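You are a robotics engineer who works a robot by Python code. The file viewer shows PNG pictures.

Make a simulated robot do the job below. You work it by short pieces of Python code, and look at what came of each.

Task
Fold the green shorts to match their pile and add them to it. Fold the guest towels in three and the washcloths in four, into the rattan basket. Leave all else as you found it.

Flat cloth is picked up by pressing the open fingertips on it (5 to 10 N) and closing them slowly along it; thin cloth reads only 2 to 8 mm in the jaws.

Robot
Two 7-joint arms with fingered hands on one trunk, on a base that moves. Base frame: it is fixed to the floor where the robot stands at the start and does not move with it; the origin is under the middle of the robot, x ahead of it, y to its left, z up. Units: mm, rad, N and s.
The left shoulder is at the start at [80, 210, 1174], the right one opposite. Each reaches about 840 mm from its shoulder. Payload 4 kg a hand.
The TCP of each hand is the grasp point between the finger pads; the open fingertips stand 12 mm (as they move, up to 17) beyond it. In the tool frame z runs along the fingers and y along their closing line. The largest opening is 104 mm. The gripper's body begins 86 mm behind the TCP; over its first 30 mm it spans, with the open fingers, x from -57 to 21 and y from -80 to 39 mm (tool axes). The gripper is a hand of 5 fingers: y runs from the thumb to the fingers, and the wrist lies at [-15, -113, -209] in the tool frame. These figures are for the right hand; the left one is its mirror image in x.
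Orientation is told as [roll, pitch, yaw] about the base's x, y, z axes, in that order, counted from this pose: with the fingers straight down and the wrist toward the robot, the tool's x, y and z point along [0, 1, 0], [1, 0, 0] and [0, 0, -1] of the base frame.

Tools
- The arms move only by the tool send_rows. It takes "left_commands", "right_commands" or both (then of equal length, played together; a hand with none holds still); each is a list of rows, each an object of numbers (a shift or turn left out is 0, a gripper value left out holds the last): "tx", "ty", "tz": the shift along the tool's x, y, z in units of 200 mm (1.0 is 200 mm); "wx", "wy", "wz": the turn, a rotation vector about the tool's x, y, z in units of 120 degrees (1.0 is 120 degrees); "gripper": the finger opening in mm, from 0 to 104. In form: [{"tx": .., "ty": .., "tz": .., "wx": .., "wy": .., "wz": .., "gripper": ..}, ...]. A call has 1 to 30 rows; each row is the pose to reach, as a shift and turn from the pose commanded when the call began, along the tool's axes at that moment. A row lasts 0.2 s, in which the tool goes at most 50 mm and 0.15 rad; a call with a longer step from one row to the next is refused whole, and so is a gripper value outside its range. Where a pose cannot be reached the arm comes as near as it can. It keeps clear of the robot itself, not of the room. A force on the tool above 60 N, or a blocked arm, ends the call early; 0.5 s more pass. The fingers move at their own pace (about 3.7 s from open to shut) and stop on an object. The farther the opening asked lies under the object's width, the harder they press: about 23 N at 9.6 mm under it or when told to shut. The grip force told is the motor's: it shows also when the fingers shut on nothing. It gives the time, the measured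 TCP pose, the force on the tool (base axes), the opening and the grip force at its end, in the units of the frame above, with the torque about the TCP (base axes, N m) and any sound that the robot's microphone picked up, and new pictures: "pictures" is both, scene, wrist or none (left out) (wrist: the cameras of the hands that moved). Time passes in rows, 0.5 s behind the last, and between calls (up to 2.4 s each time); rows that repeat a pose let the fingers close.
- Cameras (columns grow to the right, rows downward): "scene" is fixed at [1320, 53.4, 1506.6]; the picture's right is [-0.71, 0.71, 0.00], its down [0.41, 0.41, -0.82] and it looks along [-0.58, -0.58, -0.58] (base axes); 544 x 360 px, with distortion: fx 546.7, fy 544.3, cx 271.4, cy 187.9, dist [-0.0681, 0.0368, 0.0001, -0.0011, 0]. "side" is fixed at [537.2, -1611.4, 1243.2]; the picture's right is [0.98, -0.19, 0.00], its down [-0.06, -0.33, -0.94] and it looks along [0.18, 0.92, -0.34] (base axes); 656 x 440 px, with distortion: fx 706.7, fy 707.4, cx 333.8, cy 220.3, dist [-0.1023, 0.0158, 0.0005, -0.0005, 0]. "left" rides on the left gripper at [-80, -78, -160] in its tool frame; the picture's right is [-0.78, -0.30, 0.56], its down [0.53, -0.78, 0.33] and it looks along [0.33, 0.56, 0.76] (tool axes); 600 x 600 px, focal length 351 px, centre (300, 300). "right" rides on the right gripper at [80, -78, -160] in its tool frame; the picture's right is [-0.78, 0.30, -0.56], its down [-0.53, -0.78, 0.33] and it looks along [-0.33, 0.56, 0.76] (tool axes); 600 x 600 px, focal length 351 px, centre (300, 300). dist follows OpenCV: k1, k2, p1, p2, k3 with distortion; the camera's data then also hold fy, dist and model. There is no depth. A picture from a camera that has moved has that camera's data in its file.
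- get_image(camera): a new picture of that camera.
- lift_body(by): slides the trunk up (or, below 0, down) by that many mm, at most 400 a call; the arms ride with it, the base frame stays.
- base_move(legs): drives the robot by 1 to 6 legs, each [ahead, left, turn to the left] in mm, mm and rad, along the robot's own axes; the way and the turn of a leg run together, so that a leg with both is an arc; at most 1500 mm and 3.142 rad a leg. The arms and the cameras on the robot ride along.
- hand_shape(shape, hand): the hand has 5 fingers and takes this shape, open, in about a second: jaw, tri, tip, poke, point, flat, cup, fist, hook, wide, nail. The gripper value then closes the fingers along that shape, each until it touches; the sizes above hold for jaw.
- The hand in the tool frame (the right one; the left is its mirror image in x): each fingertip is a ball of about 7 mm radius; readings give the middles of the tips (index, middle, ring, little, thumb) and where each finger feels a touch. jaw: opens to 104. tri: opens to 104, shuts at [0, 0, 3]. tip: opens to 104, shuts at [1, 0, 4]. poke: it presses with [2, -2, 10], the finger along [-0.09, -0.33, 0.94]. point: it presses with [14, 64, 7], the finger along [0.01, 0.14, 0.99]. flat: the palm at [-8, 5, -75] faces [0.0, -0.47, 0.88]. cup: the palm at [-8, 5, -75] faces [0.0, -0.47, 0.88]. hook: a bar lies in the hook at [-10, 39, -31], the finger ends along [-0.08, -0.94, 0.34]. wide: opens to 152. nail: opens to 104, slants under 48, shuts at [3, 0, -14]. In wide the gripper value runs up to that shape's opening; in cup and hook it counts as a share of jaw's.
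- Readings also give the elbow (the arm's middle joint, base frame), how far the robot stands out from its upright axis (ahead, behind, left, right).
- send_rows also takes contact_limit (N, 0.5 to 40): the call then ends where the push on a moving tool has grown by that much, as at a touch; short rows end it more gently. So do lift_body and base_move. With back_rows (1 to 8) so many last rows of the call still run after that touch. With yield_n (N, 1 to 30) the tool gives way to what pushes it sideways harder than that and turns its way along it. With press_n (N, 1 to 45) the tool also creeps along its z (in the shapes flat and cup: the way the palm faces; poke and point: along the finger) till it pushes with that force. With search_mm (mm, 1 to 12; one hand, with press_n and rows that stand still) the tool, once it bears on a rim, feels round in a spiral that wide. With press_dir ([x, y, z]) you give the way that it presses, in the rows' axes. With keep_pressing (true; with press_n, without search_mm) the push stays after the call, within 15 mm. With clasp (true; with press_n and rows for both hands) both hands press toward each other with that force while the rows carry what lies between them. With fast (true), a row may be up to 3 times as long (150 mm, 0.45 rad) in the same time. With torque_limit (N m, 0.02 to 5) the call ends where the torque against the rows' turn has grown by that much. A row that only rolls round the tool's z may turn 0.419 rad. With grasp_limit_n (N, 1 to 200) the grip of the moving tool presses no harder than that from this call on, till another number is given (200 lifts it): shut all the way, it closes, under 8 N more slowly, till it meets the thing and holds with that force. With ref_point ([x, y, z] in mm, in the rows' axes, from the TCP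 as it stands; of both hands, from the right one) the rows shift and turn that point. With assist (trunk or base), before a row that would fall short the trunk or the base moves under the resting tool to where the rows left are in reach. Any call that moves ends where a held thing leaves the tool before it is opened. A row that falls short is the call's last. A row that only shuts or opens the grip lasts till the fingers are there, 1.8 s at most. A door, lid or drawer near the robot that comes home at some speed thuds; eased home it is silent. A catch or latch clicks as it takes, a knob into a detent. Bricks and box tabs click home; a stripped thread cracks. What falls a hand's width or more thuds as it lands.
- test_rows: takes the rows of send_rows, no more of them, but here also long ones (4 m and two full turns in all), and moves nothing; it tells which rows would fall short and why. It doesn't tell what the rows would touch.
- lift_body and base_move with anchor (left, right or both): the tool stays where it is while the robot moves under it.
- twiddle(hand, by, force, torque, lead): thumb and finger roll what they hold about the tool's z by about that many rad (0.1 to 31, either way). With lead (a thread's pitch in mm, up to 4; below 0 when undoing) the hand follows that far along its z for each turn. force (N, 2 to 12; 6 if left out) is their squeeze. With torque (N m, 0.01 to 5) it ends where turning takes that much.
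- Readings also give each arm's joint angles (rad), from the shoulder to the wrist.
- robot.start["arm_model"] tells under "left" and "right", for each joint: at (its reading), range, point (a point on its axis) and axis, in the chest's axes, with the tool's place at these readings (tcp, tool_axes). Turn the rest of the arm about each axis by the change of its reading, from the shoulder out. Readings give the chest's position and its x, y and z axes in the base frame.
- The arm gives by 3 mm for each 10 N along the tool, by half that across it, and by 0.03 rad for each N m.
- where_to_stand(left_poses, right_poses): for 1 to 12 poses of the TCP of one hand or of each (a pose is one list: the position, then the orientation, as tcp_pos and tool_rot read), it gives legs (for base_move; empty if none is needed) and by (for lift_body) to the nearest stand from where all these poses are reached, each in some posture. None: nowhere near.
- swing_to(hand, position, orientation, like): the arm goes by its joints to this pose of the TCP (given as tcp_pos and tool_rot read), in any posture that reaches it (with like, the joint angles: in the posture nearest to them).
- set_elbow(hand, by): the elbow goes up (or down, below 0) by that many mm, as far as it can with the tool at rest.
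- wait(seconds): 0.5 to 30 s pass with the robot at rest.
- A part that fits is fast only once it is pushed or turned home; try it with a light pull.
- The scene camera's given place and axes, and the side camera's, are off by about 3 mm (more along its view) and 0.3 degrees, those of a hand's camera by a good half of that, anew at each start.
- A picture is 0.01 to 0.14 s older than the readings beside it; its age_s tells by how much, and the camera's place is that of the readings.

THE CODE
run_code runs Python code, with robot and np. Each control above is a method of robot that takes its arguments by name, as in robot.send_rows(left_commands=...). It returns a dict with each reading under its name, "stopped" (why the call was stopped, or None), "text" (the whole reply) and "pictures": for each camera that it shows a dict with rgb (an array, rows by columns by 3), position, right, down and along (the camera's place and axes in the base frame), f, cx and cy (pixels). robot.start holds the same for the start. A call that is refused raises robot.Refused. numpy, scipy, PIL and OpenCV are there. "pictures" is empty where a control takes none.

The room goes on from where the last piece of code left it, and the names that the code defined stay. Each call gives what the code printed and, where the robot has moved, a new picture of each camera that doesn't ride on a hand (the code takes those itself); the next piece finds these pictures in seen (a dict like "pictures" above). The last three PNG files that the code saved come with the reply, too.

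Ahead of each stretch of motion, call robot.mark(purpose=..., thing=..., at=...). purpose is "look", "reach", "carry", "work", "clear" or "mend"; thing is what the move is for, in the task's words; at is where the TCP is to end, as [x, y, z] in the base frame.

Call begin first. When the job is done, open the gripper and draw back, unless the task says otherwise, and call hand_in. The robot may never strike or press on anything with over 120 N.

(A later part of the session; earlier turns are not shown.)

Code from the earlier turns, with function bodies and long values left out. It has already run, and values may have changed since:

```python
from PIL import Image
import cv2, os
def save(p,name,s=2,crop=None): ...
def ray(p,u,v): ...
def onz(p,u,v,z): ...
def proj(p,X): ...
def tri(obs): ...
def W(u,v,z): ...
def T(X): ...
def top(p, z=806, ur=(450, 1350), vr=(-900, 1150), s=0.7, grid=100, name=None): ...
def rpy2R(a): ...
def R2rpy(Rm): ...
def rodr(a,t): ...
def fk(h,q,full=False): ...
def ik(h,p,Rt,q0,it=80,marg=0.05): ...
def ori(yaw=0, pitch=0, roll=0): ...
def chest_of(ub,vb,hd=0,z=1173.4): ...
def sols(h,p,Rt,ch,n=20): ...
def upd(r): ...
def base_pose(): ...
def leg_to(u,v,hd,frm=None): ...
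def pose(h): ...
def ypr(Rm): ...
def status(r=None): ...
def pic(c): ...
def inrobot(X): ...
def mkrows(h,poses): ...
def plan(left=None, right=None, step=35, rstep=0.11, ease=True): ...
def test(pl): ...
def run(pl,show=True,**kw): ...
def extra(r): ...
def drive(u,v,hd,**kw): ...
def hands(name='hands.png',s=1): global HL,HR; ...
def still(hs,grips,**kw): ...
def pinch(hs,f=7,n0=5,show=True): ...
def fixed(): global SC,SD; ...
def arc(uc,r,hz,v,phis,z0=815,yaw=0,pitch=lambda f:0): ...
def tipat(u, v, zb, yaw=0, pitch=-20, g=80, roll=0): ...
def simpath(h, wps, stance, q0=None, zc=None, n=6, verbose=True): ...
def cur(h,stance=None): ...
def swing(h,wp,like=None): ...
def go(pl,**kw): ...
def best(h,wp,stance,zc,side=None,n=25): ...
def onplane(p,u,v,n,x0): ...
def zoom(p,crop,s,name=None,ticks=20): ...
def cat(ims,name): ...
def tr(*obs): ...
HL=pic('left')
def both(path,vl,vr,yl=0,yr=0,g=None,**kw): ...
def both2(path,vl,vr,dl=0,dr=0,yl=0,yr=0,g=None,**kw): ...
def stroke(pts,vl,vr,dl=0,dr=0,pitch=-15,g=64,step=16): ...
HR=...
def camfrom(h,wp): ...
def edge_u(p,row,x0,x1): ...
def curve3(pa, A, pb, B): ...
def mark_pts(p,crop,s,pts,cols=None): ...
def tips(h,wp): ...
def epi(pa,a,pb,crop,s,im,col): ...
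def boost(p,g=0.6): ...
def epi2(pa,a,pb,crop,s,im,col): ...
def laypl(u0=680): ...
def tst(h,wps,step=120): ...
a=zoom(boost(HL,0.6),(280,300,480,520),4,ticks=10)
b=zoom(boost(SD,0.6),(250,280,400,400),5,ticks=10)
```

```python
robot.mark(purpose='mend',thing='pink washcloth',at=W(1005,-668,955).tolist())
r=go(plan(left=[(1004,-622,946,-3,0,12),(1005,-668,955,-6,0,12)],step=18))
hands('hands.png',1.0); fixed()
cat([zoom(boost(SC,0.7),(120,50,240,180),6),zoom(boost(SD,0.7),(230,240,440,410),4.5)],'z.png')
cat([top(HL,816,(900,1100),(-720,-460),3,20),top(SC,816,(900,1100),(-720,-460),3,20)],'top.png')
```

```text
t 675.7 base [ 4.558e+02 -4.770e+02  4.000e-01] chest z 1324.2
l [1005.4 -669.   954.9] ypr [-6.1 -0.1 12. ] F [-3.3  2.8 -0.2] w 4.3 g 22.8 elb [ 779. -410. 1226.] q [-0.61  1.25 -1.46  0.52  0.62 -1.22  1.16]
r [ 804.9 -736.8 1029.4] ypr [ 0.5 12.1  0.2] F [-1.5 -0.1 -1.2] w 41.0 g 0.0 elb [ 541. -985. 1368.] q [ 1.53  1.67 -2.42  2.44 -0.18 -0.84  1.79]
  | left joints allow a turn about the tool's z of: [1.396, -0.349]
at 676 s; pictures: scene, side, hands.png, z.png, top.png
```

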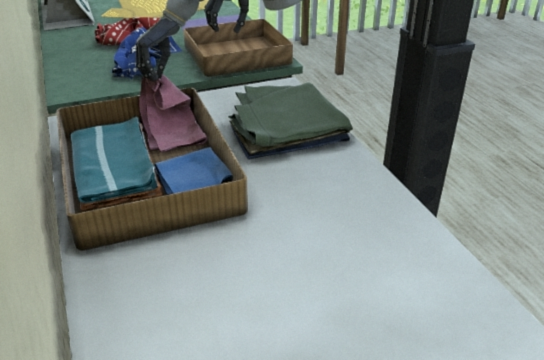

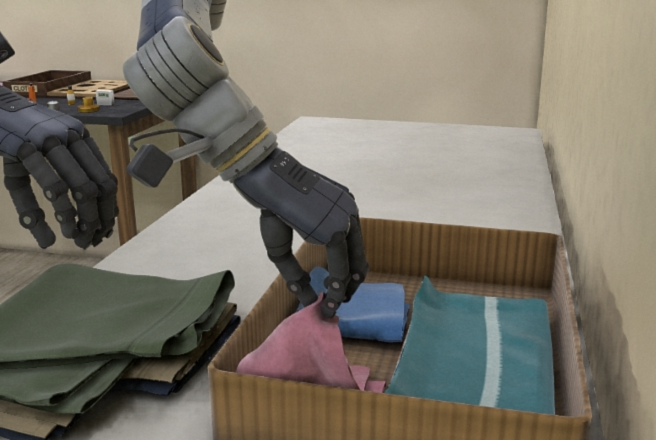

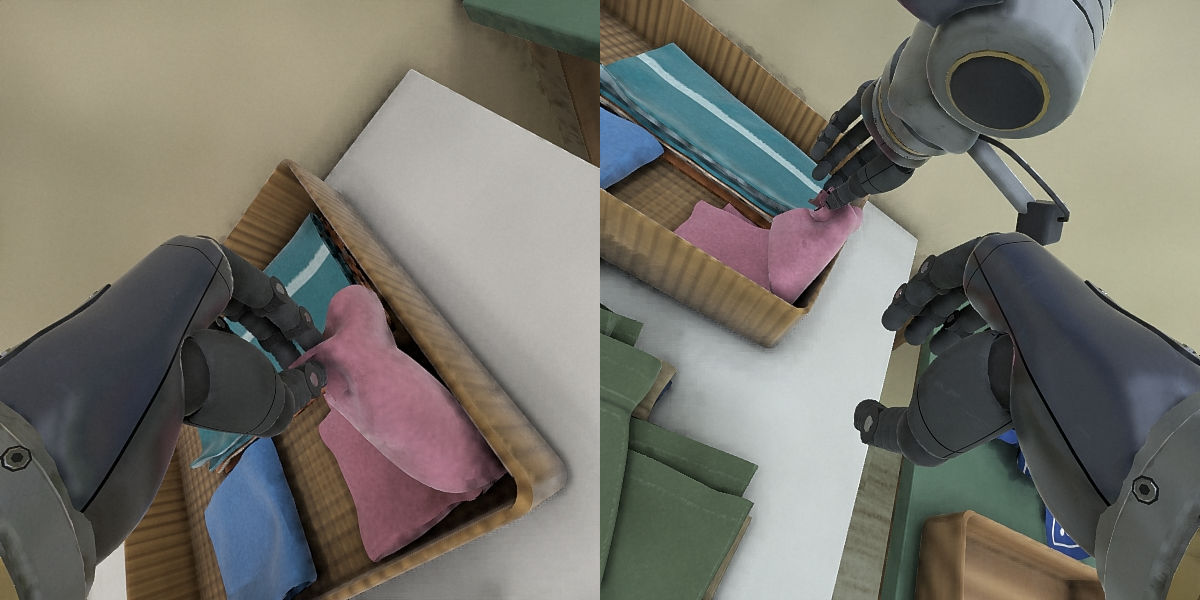

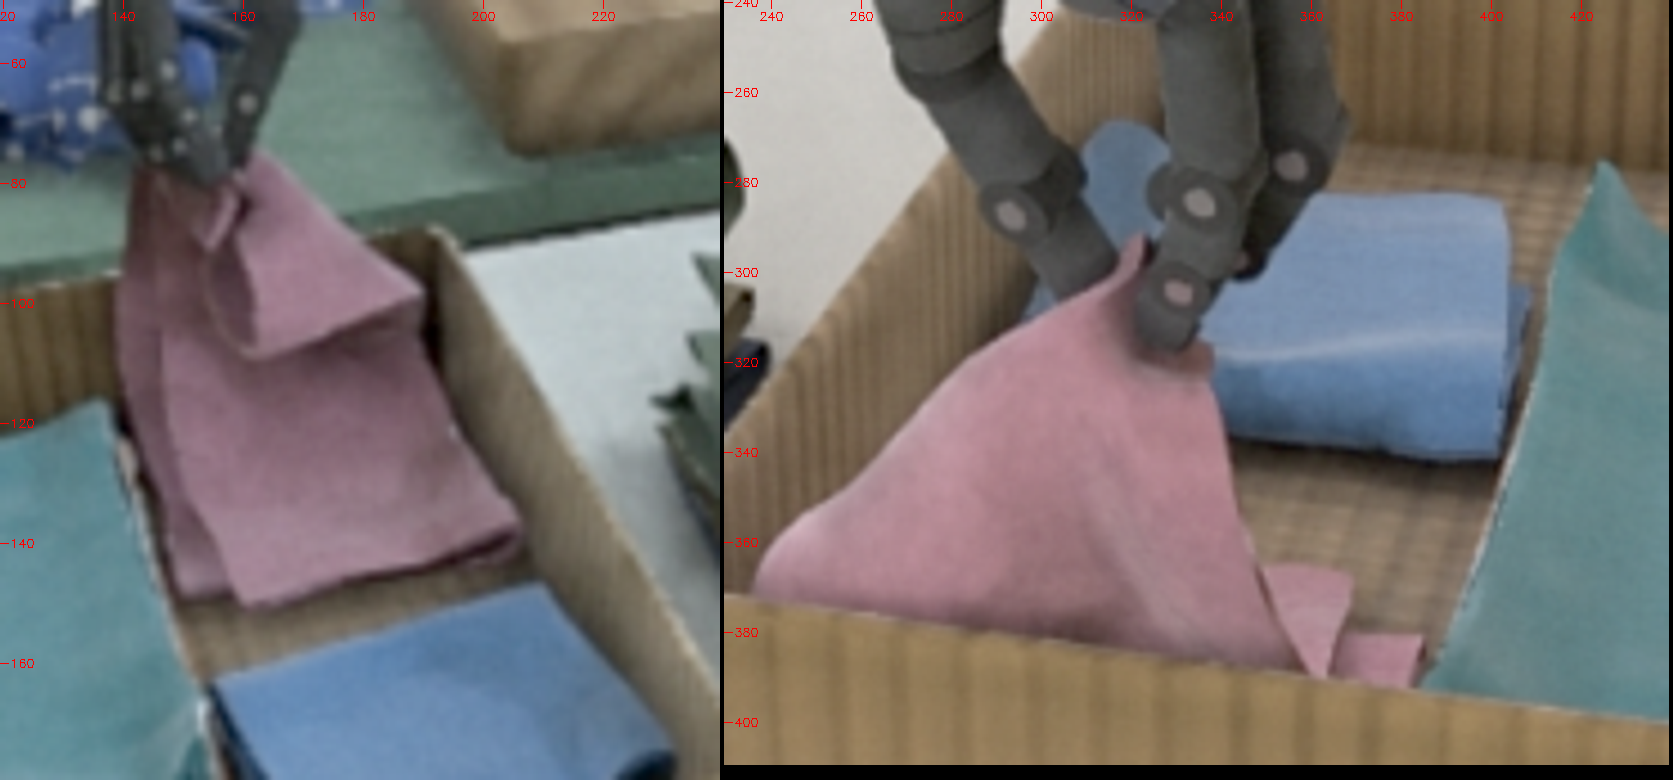

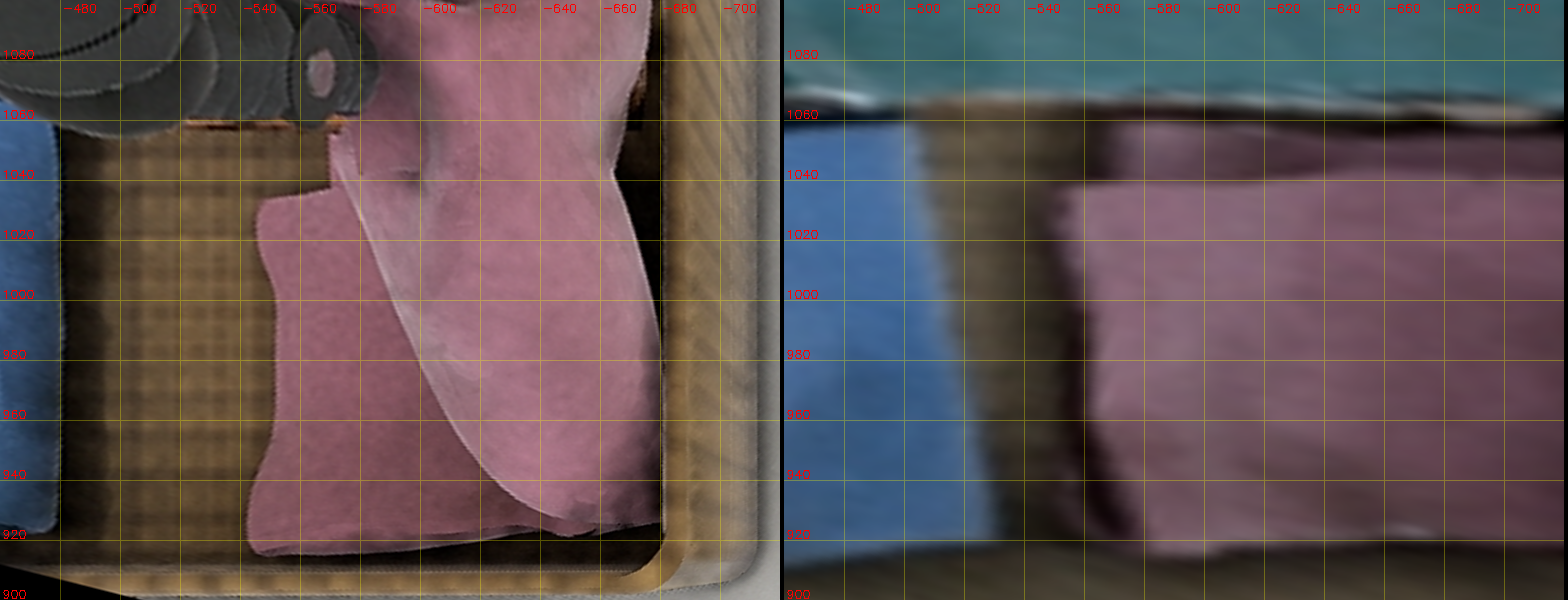

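```python
robot.mark(purpose='mend',thing='pink washcloth',at=W(1007,-568,832).tolist())
r=go(plan(left=[(1000,-664,937,-6,-4,12),(993,-638,921,-5,-10,11),(986,-608,902,-3,-16,9),(984,-590,886,-2,-18,8)],step=16))
hands('hands.png',1.0); fixed()
cat([zoom(boost(SC,0.7),(120,60,240,180),6.5),zoom(boost(SD,0.7),(230,240,440,410),4.5)],'z.png')
```

```text
t 678.0 base [ 4.558e+02 -4.770e+02  4.000e-01] chest z 1323.8
l [ 983.5 -590.1  885.8] ypr [ -1.6 -18.2   8.1] F [-1.  -0.5 -0.4] w 3.5 g 23.2 elb [ 789. -349. 1190.] q [-0.4   1.12 -1.36  0.59  0.79 -1.23  0.99]
r [ 804.8 -737.  1029.4] ypr [ 0.5 12.1  0.2] F [-1.8 -0.3 -1.4] w 41.0 g 0.2 elb [ 540. -984. 1369.] q [ 1.54  1.67 -2.42  2.44 -0.18 -0.84  1.79]
  | left joints allow a turn about the tool's z of: [1.222, -0.349]
at 678 s; pictures: scene, side, hands.png, z.png
```

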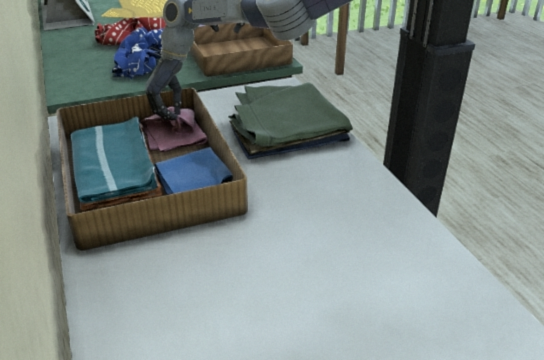

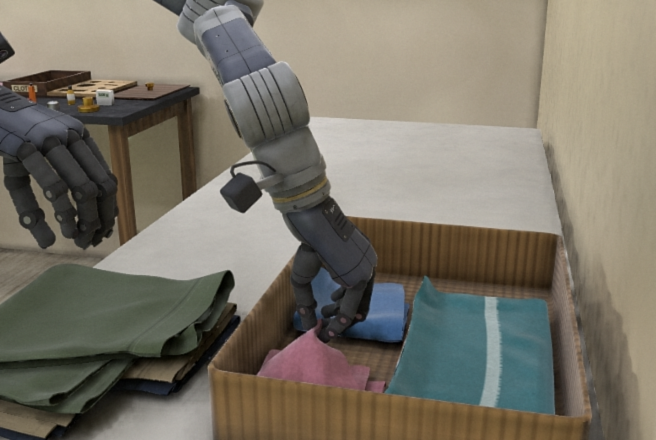

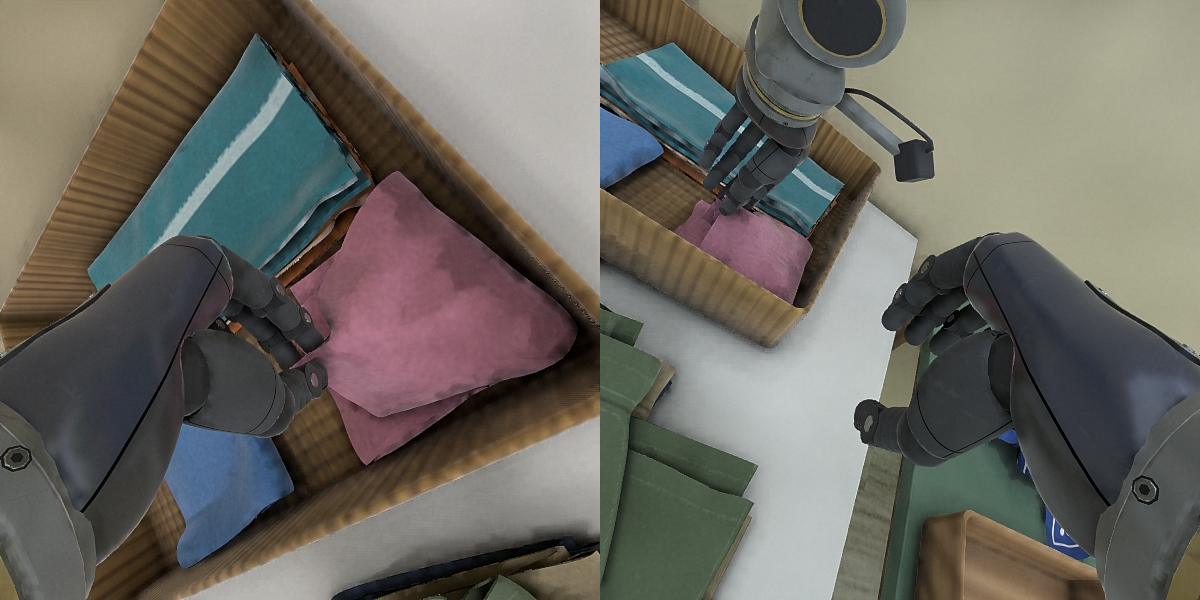

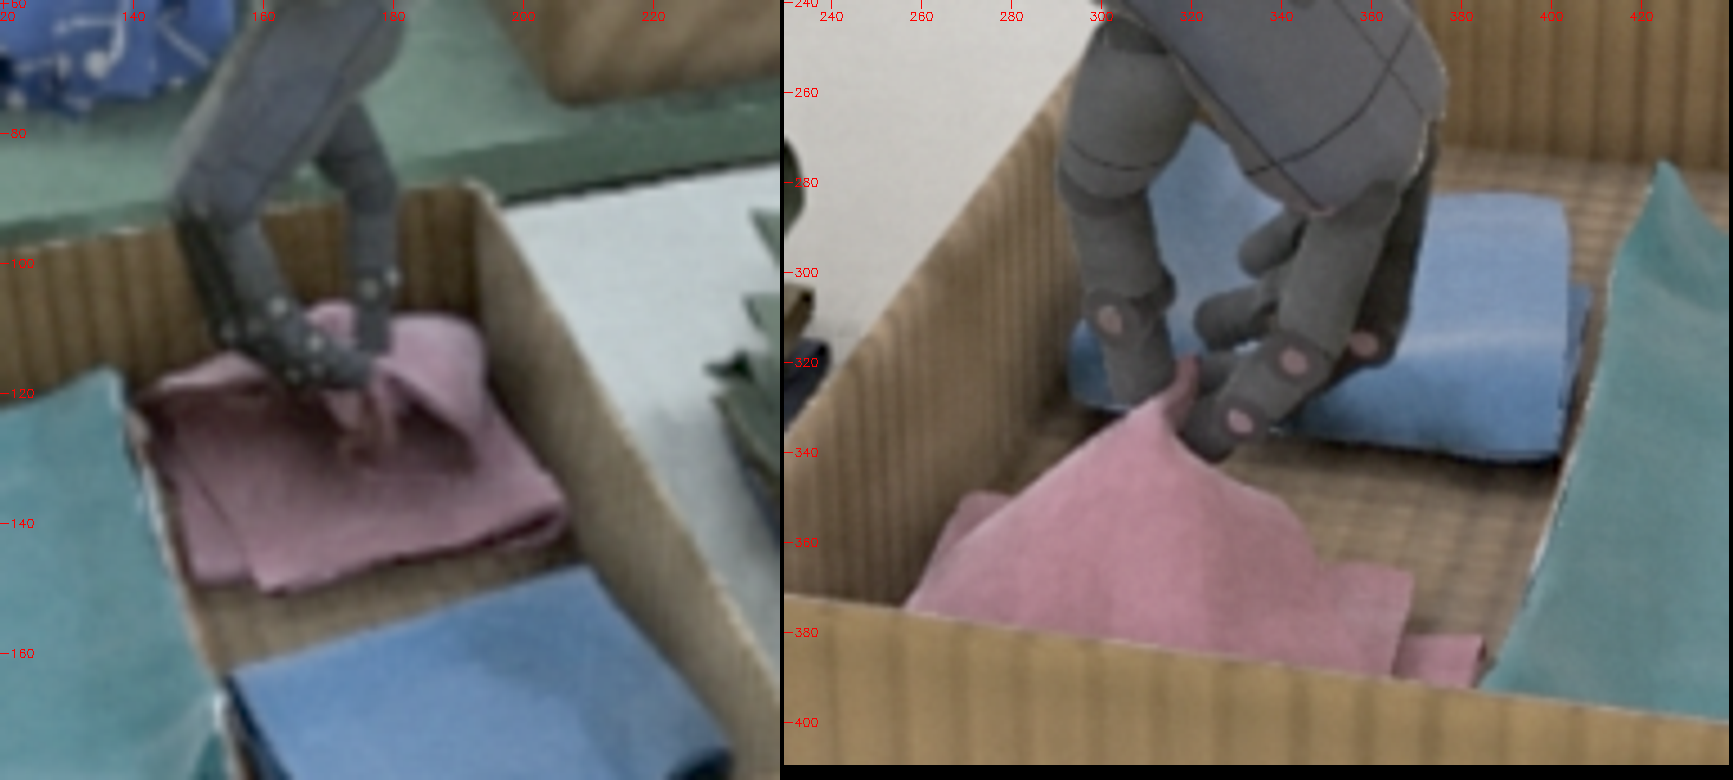

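```python
r=go(plan(left=[(995,-578,861,-1,-13,6),(1007,-568,835,0,-6,4)],step=14))
hands('hands.png',1.0); fixed()
cat([zoom(boost(SC,0.7),(120,80,240,180),6.5),zoom(boost(SD,0.7),(230,280,440,410),4.5)],'z.png')
Image.fromarray(top(HL,820,(900,1100),(-730,-490),3.5,20)).save('top.png')
```

```text
t 679.7 base [ 4.558e+02 -4.770e+02  4.000e-01] chest z 1323.9
l [1007.5 -567.1  836. ] ypr [-0.5 -5.7  3.8] F [-2.4  0.9  1.6] w 3.1 g 22.8 elb [ 780. -315. 1158.] q [-0.28  0.99 -1.46  0.69  0.52 -1.01  1.25]
r [ 804.8 -736.7 1029.4] ypr [ 0.5 12.1  0.2] F [-1.8 -0.4 -1.3] w 41.0 g 0.0 elb [ 540. -984. 1369.] q [ 1.53  1.67 -2.42  2.44 -0.18 -0.84  1.79]
  | left joints allow a turn about the tool's z of: [1.396, -0.524]
at 680 s; pictures: scene, side, hands.png, z.png, top.png
```

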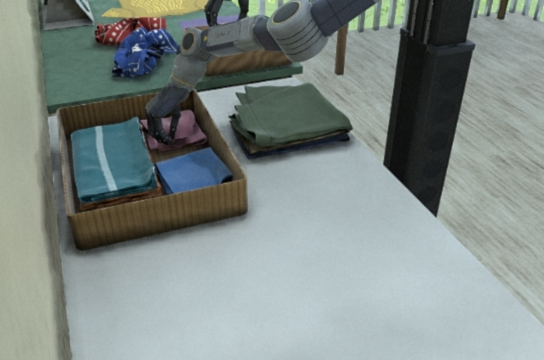

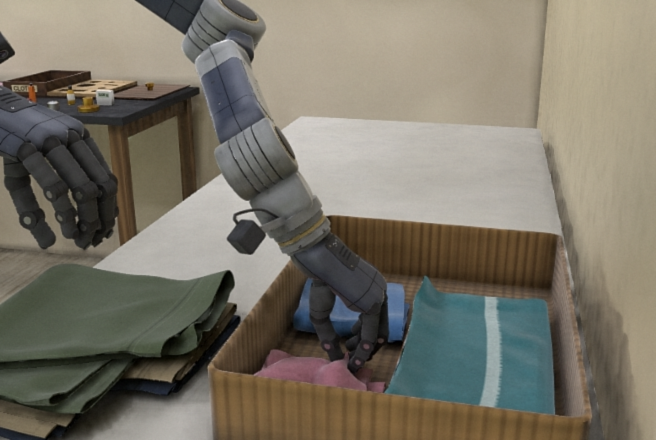

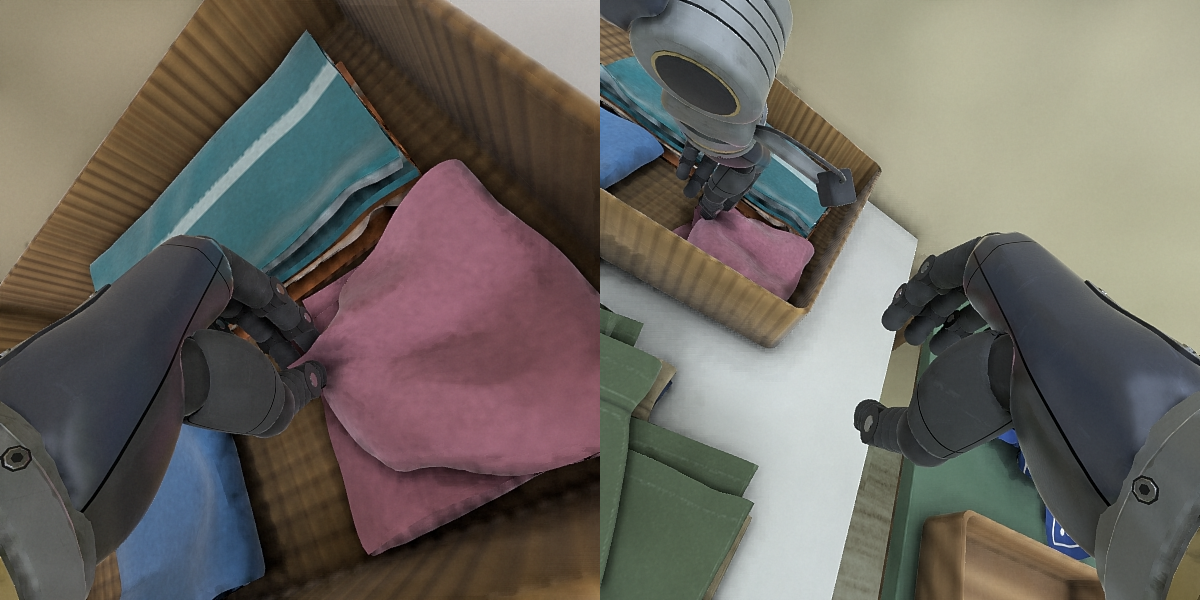

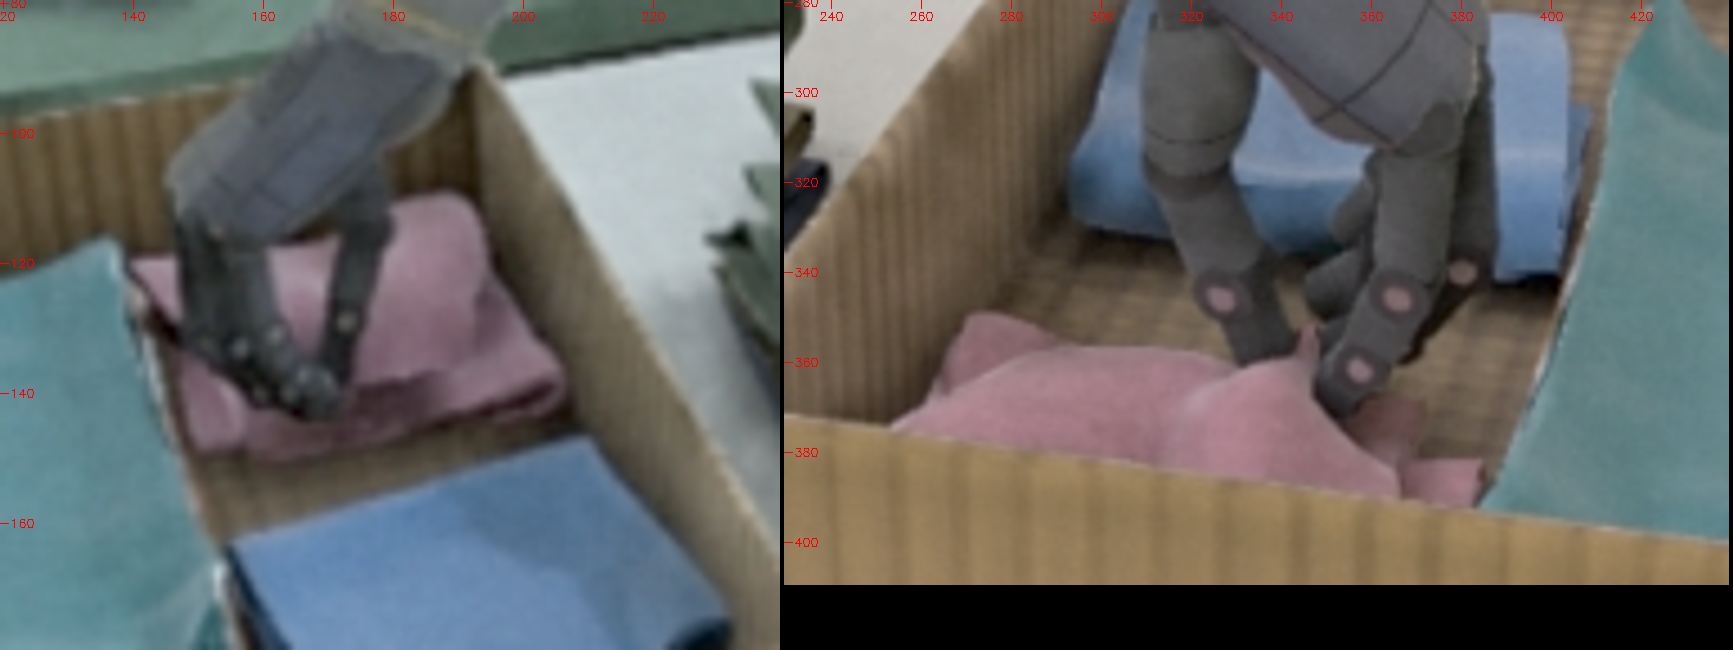

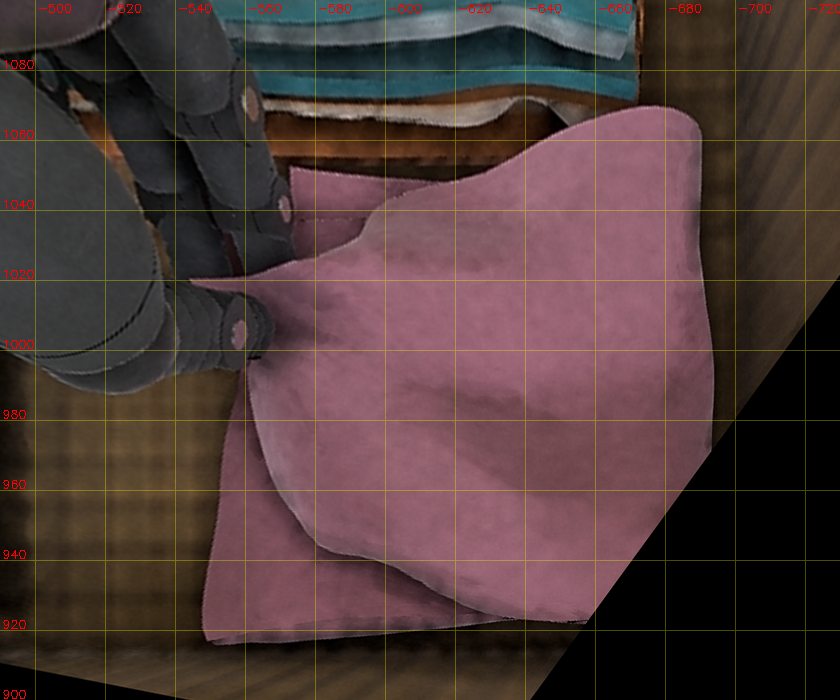

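```python
wp=lambda g,z=835,yw=-5:(1006,-565,z,yw,-2,4,g)
rows=[(W(*w[:3]),ori(*w[3:6]),w[6]) for w in [wp(0),wp(12),wp(18),wp(24),wp(30),wp(36),wp(40)]]
r=upd(robot.send_rows(left_commands=mkrows('left',rows))); status(r)
robot.mark(purpose='clear',thing='pink washcloth',at=W(1005,-530,900).tolist())
r=go(plan(left=[(1005,-563,860,-4,0,4,40),(1003,-530,905,0,2,4,38)],step=22))
hands('hands.png',1.0); fixed()
cat([zoom(boost(SC,0.7),(120,80,240,180),6.5),zoom(boost(SD,0.7),(230,280,440,410),4.5)],'z.png')
Image.fromarray(top(HL,822,(900,1100),(-730,-490),3.5,20)).save('top.png')
```

```text
t 682.7 base [ 4.558e+02 -4.770e+02  4.000e-01] chest z 1324.0
l [1006.  -565.8  834.4] ypr [-4.8 -1.8  4.1] F [-1.1  2.  -2. ] w 40.2 g 0.0 elb [ 781. -300. 1156.] q [-0.22  0.98 -1.55  0.78  0.44 -0.98  1.3 ]
r [ 804.9 -736.9 1029.4] ypr [ 0.5 12.1  0.2] F [-2.2 -0.6 -1.5] w 41.0 g 0.1 elb [ 540. -984. 1369.] q [ 1.54  1.67 -2.42  2.44 -0.18 -0.84  1.79]
t 684.3 base [ 4.558e+02 -4.770e+02  4.000e-01] chest z 1323.7
l [1002.7 -529.6  905.2] ypr [-0.   1.8  3.9] F [ 0.2  0.2 -1. ] w 38.6 g 0.0 elb [ 790. -246. 1169.] q [-0.01  1.03 -1.58  1.14  0.37 -1.22  1.39]
r [ 804.9 -736.8 1029.4] ypr [ 0.5 12.1  0.2] F [-2.2 -0.3 -1.5] w 41.0 g 0.0 elb [ 540. -984. 1369.] q [ 1.54  1.67 -2.42  2.44 -0.18 -0.83  1.79]
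  | left joints allow a turn about the tool's z of: [2.094, -1.222]
at 684 s; pictures: scene, side, hands.png, z.png, top.png
```

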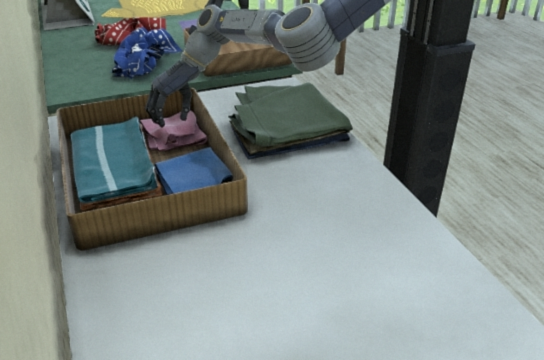

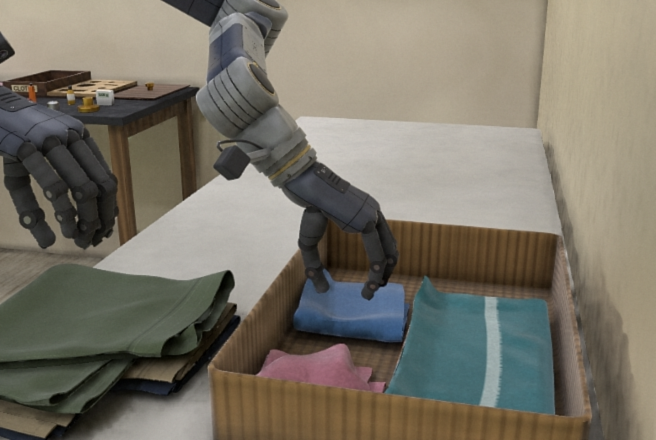

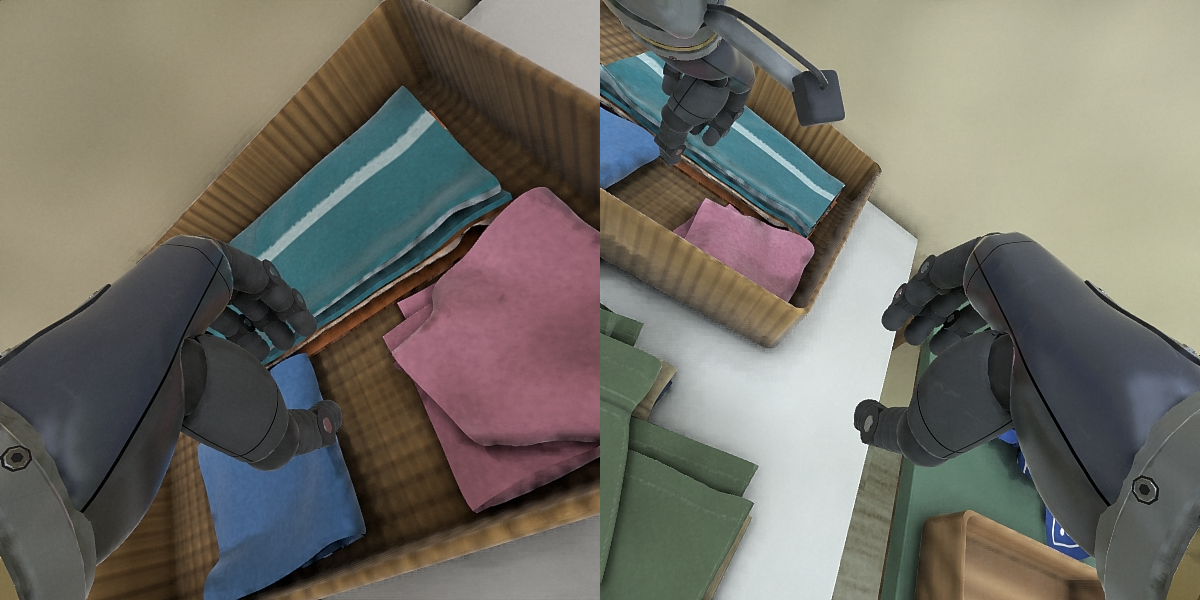

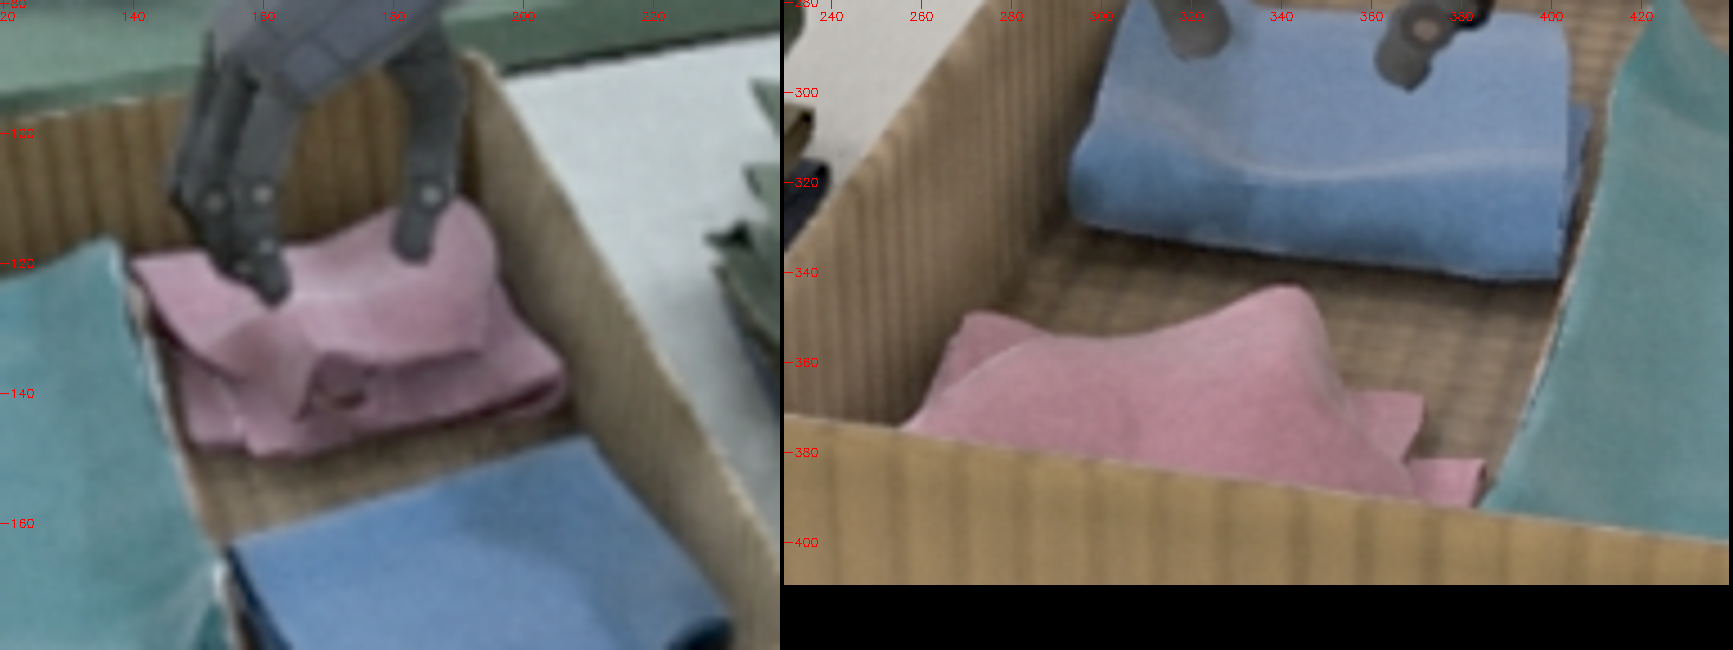

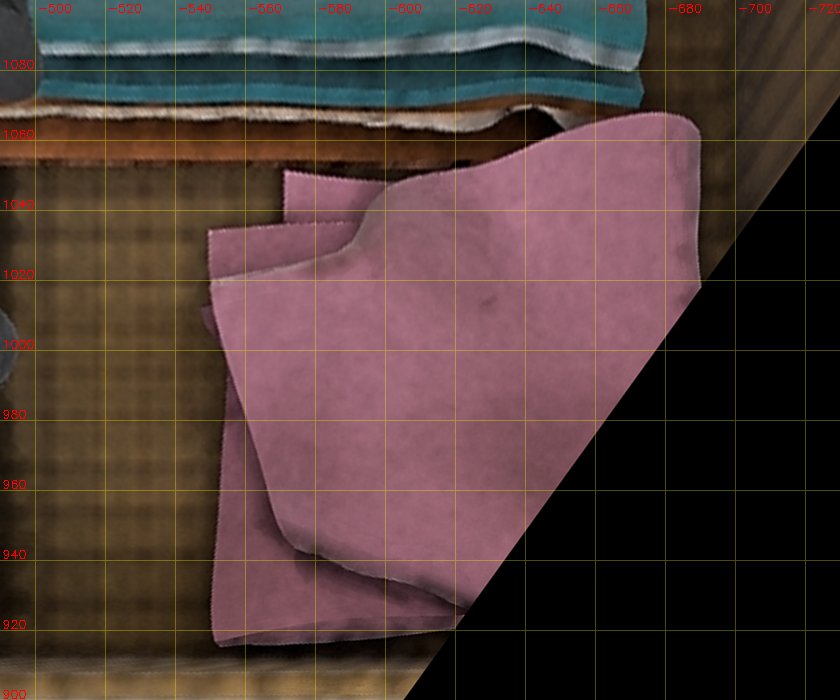

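```python
fr=[pic('scene') for _ in range(6)]; SCm=dict(fr[0]); SCm['rgb']=np.mean([f['rgb'] for f in fr],0).astype(np.uint8)
cat([zoom(boost(SCm,0.6),(135,105,215,160),11,ticks=10),zoom(boost(HR,0.6),(70,185,170,265),7,ticks=10)],'z.png')
zoom(boost(HL,0.6),(370,240,600,520),3.5,'z2.png',ticks=10)
print('arch top',tr((HL,392,351),(SD,343,343),(SC,170,134)))
print('near corner',tr((HL,483,445),(SC,193,133)))
```

```text
arch top ([1008.0, -561.0, 852.0], [0.9, 0.8, 0.8])
near corner ([946.0, -577.0, 834.0], [3.2, 3.2])
at 684 s; pictures: z.png, z2.png
```

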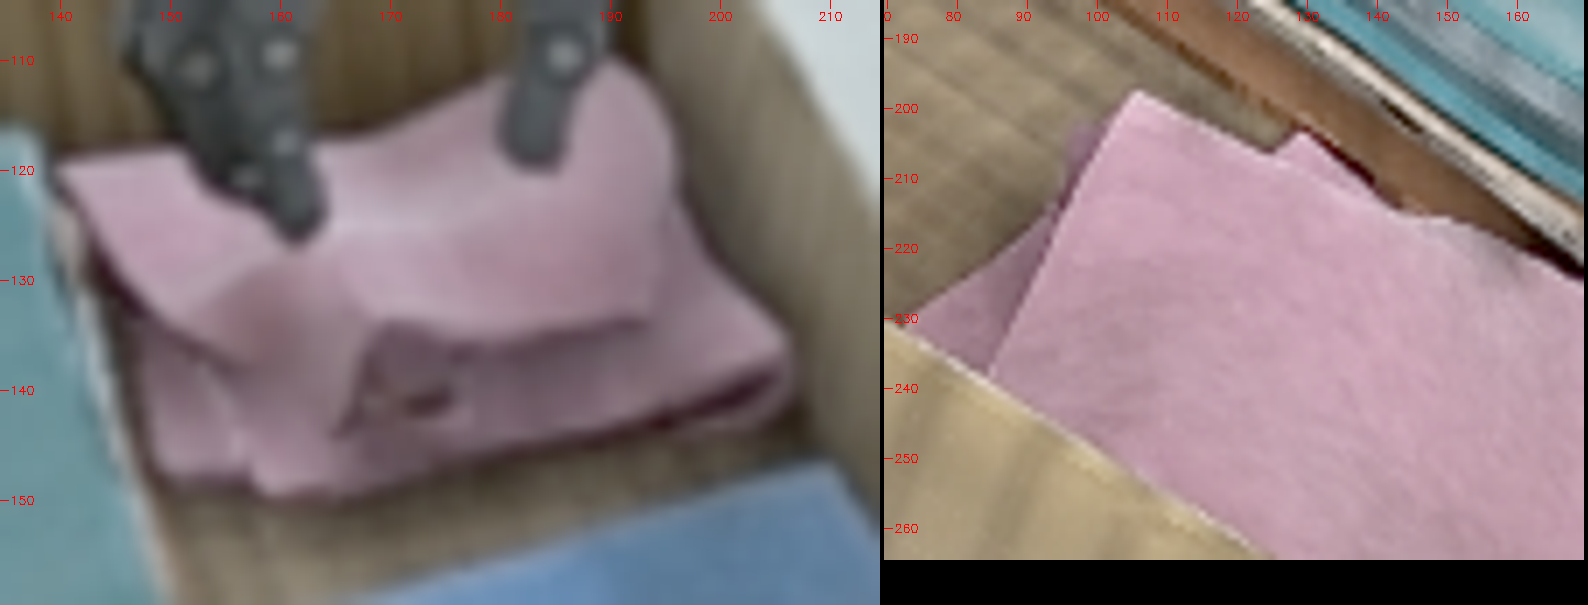

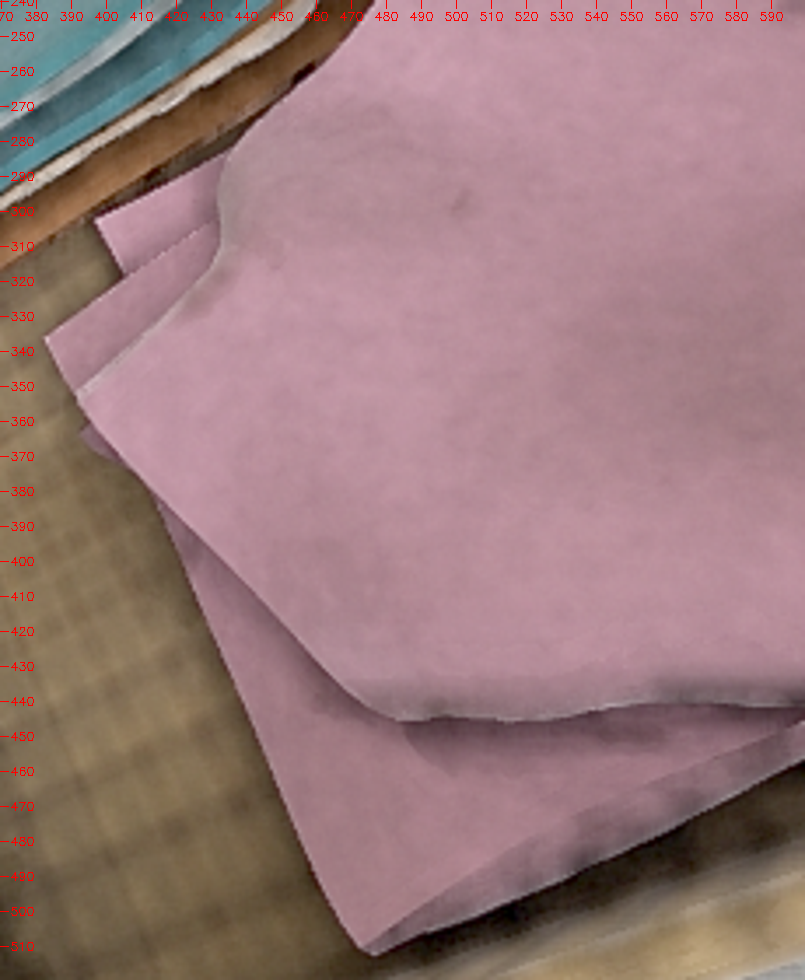

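```python
robot.mark(purpose='mend',thing='pink washcloth',at=W(1005,-571,833).tolist())
r=go(plan(left=[(1005,-566,875,0,0,4,32),(1005,-571,850,0,0,4,32),(1005,-571,833,0,0,4,32)],step=20),show=False)
r=still(['left'],[22,12,0,0]); status(r)
robot.mark(purpose='mend',thing='pink washcloth',at=W(960,-577,888).tolist())
r=go(plan(left=[(998,-576,865,0,-5,6),(978,-582,892,0,-14,8),(958,-579,890,-2,-20,8)],step=16))
hands('hands.png',1.0); fixed()
cat([zoom(boost(SC,0.7),(120,70,240,180),6.5),zoom(boost(SD,0.7),(230,260,440,410),4.5)],'z.png')
```

```text
t 687.4 base [ 4.558e+02 -4.770e+02  4.000e-01] chest z 1324.7
l [1006.  -571.2  832.9] ypr [-0.   0.2  4. ] F [-1.3  1.2  1.2] w 14.0 g 22.7 elb [ 776. -314. 1154.] q [-0.28  0.97 -1.53  0.74  0.39 -1.01  1.42]
r [ 804.8 -737.  1029.4] ypr [ 0.5 12.1  0.2] F [-1.6  0.8 -1.2] w 41.0 g 0.1 elb [ 540. -984. 1368.] q [ 1.53  1.67 -2.42  2.43 -0.19 -0.84  1.79]
t 689.3 base [ 4.558e+02 -4.770e+02  4.000e-01] chest z 1324.1
l [ 957.5 -579.3  889.5] ypr [ -2.  -20.1   7.9] F [-2.4 -1.2  1.1] w 6.6 g 22.8 elb [ 792. -324. 1181.] q [-0.3   1.09 -1.37  0.77  0.77 -1.31  1.04]
r [ 804.8 -737.  1029.5] ypr [ 0.5 12.1  0.2] F [-1.6  0.8 -1.2] w 41.0 g 0.0 elb [ 540. -984. 1369.] q [ 1.53  1.67 -2.42  2.44 -0.18 -0.84  1.79]
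  | left joints allow a turn about the tool's z of: [1.396, -0.524]
at 689 s; pictures: scene, side, hands.png, z.png
```

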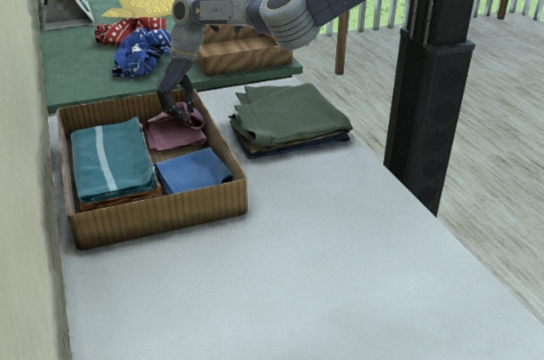

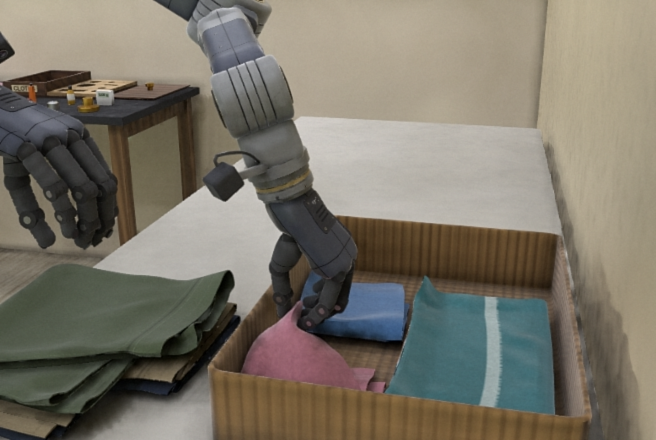

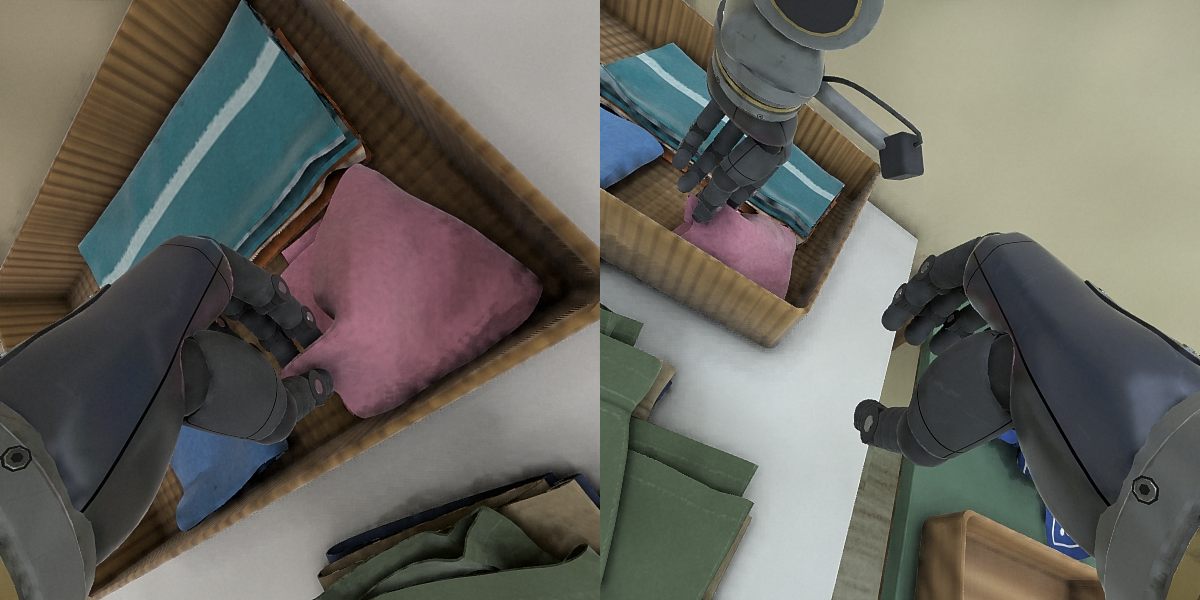

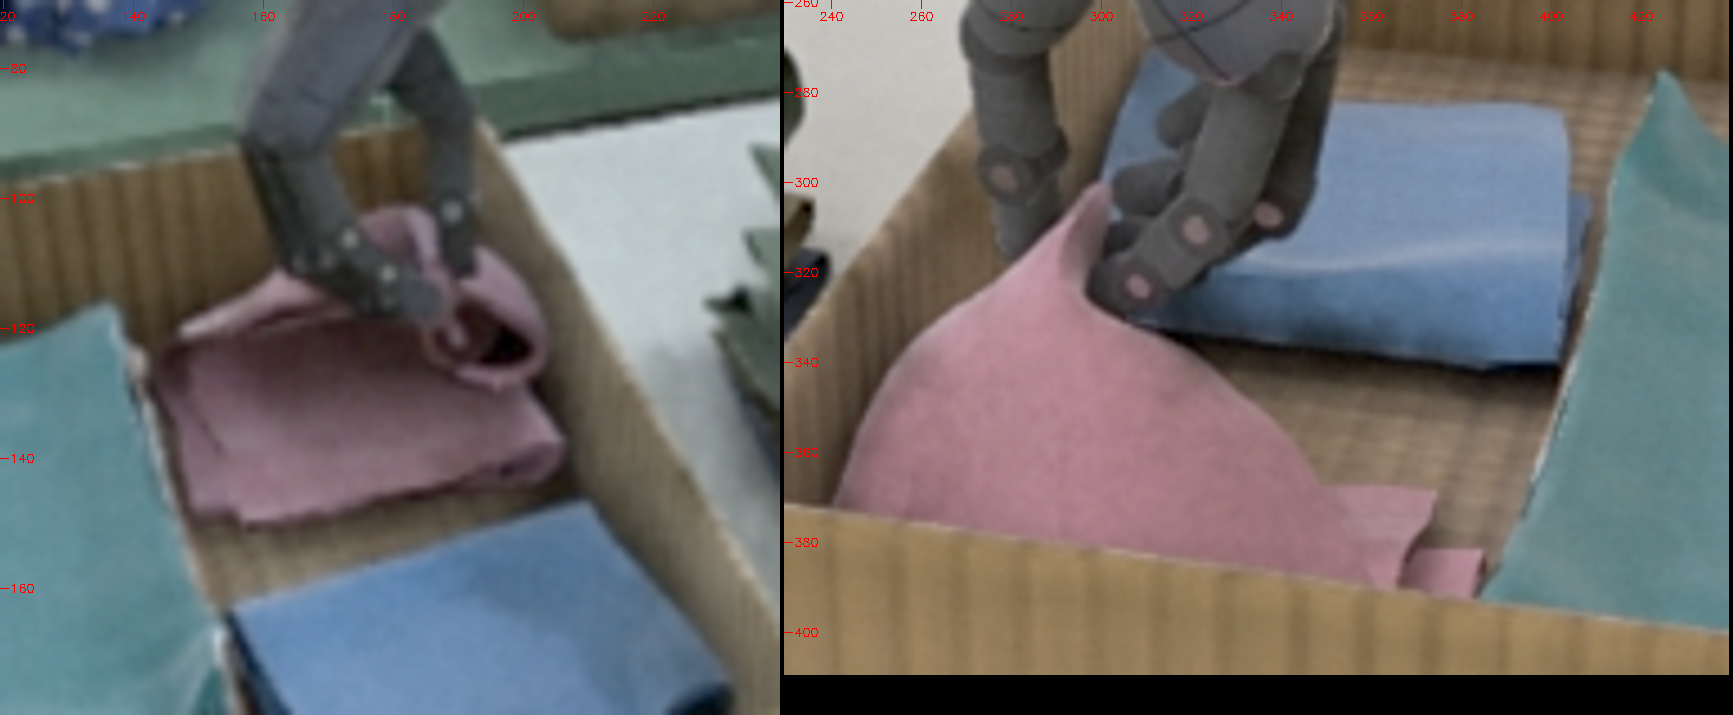

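```python
r=go(plan(left=[(956,-580,894,-2,-8,6)],step=12),show=False)
r=still(['left'],[40]); status(r)
hands('hands.png',1.0); fixed()
cat([zoom(boost(SC,0.7),(120,70,240,180),6.5),zoom(boost(SD,0.7),(230,260,440,410),4.5)],'z.png')
Image.fromarray(top(HL,824,(900,1100),(-730,-490),3.5,20)).save('top.png')
```

```text
t 692.0 base [ 4.558e+02 -4.770e+02  4.000e-01] chest z 1324.1
l [ 956.4 -579.8  894.4] ypr [-1.9 -8.2  6. ] F [-3.1  0.3 -1.5] w 40.2 g 0.1 elb [ 789. -298. 1169.] q [-0.21  1.03 -1.47  1.01  0.54 -1.3   1.28]
r [ 804.9 -736.9 1029.4] ypr [ 0.5 12.1  0.2] F [-1.6  0.8 -1.2] w 41.0 g 0.1 elb [ 540. -984. 1369.] q [ 1.53  1.67 -2.42  2.44 -0.18 -0.84  1.79]
at 692 s; pictures: scene, side, hands.png, z.png, top.png
```

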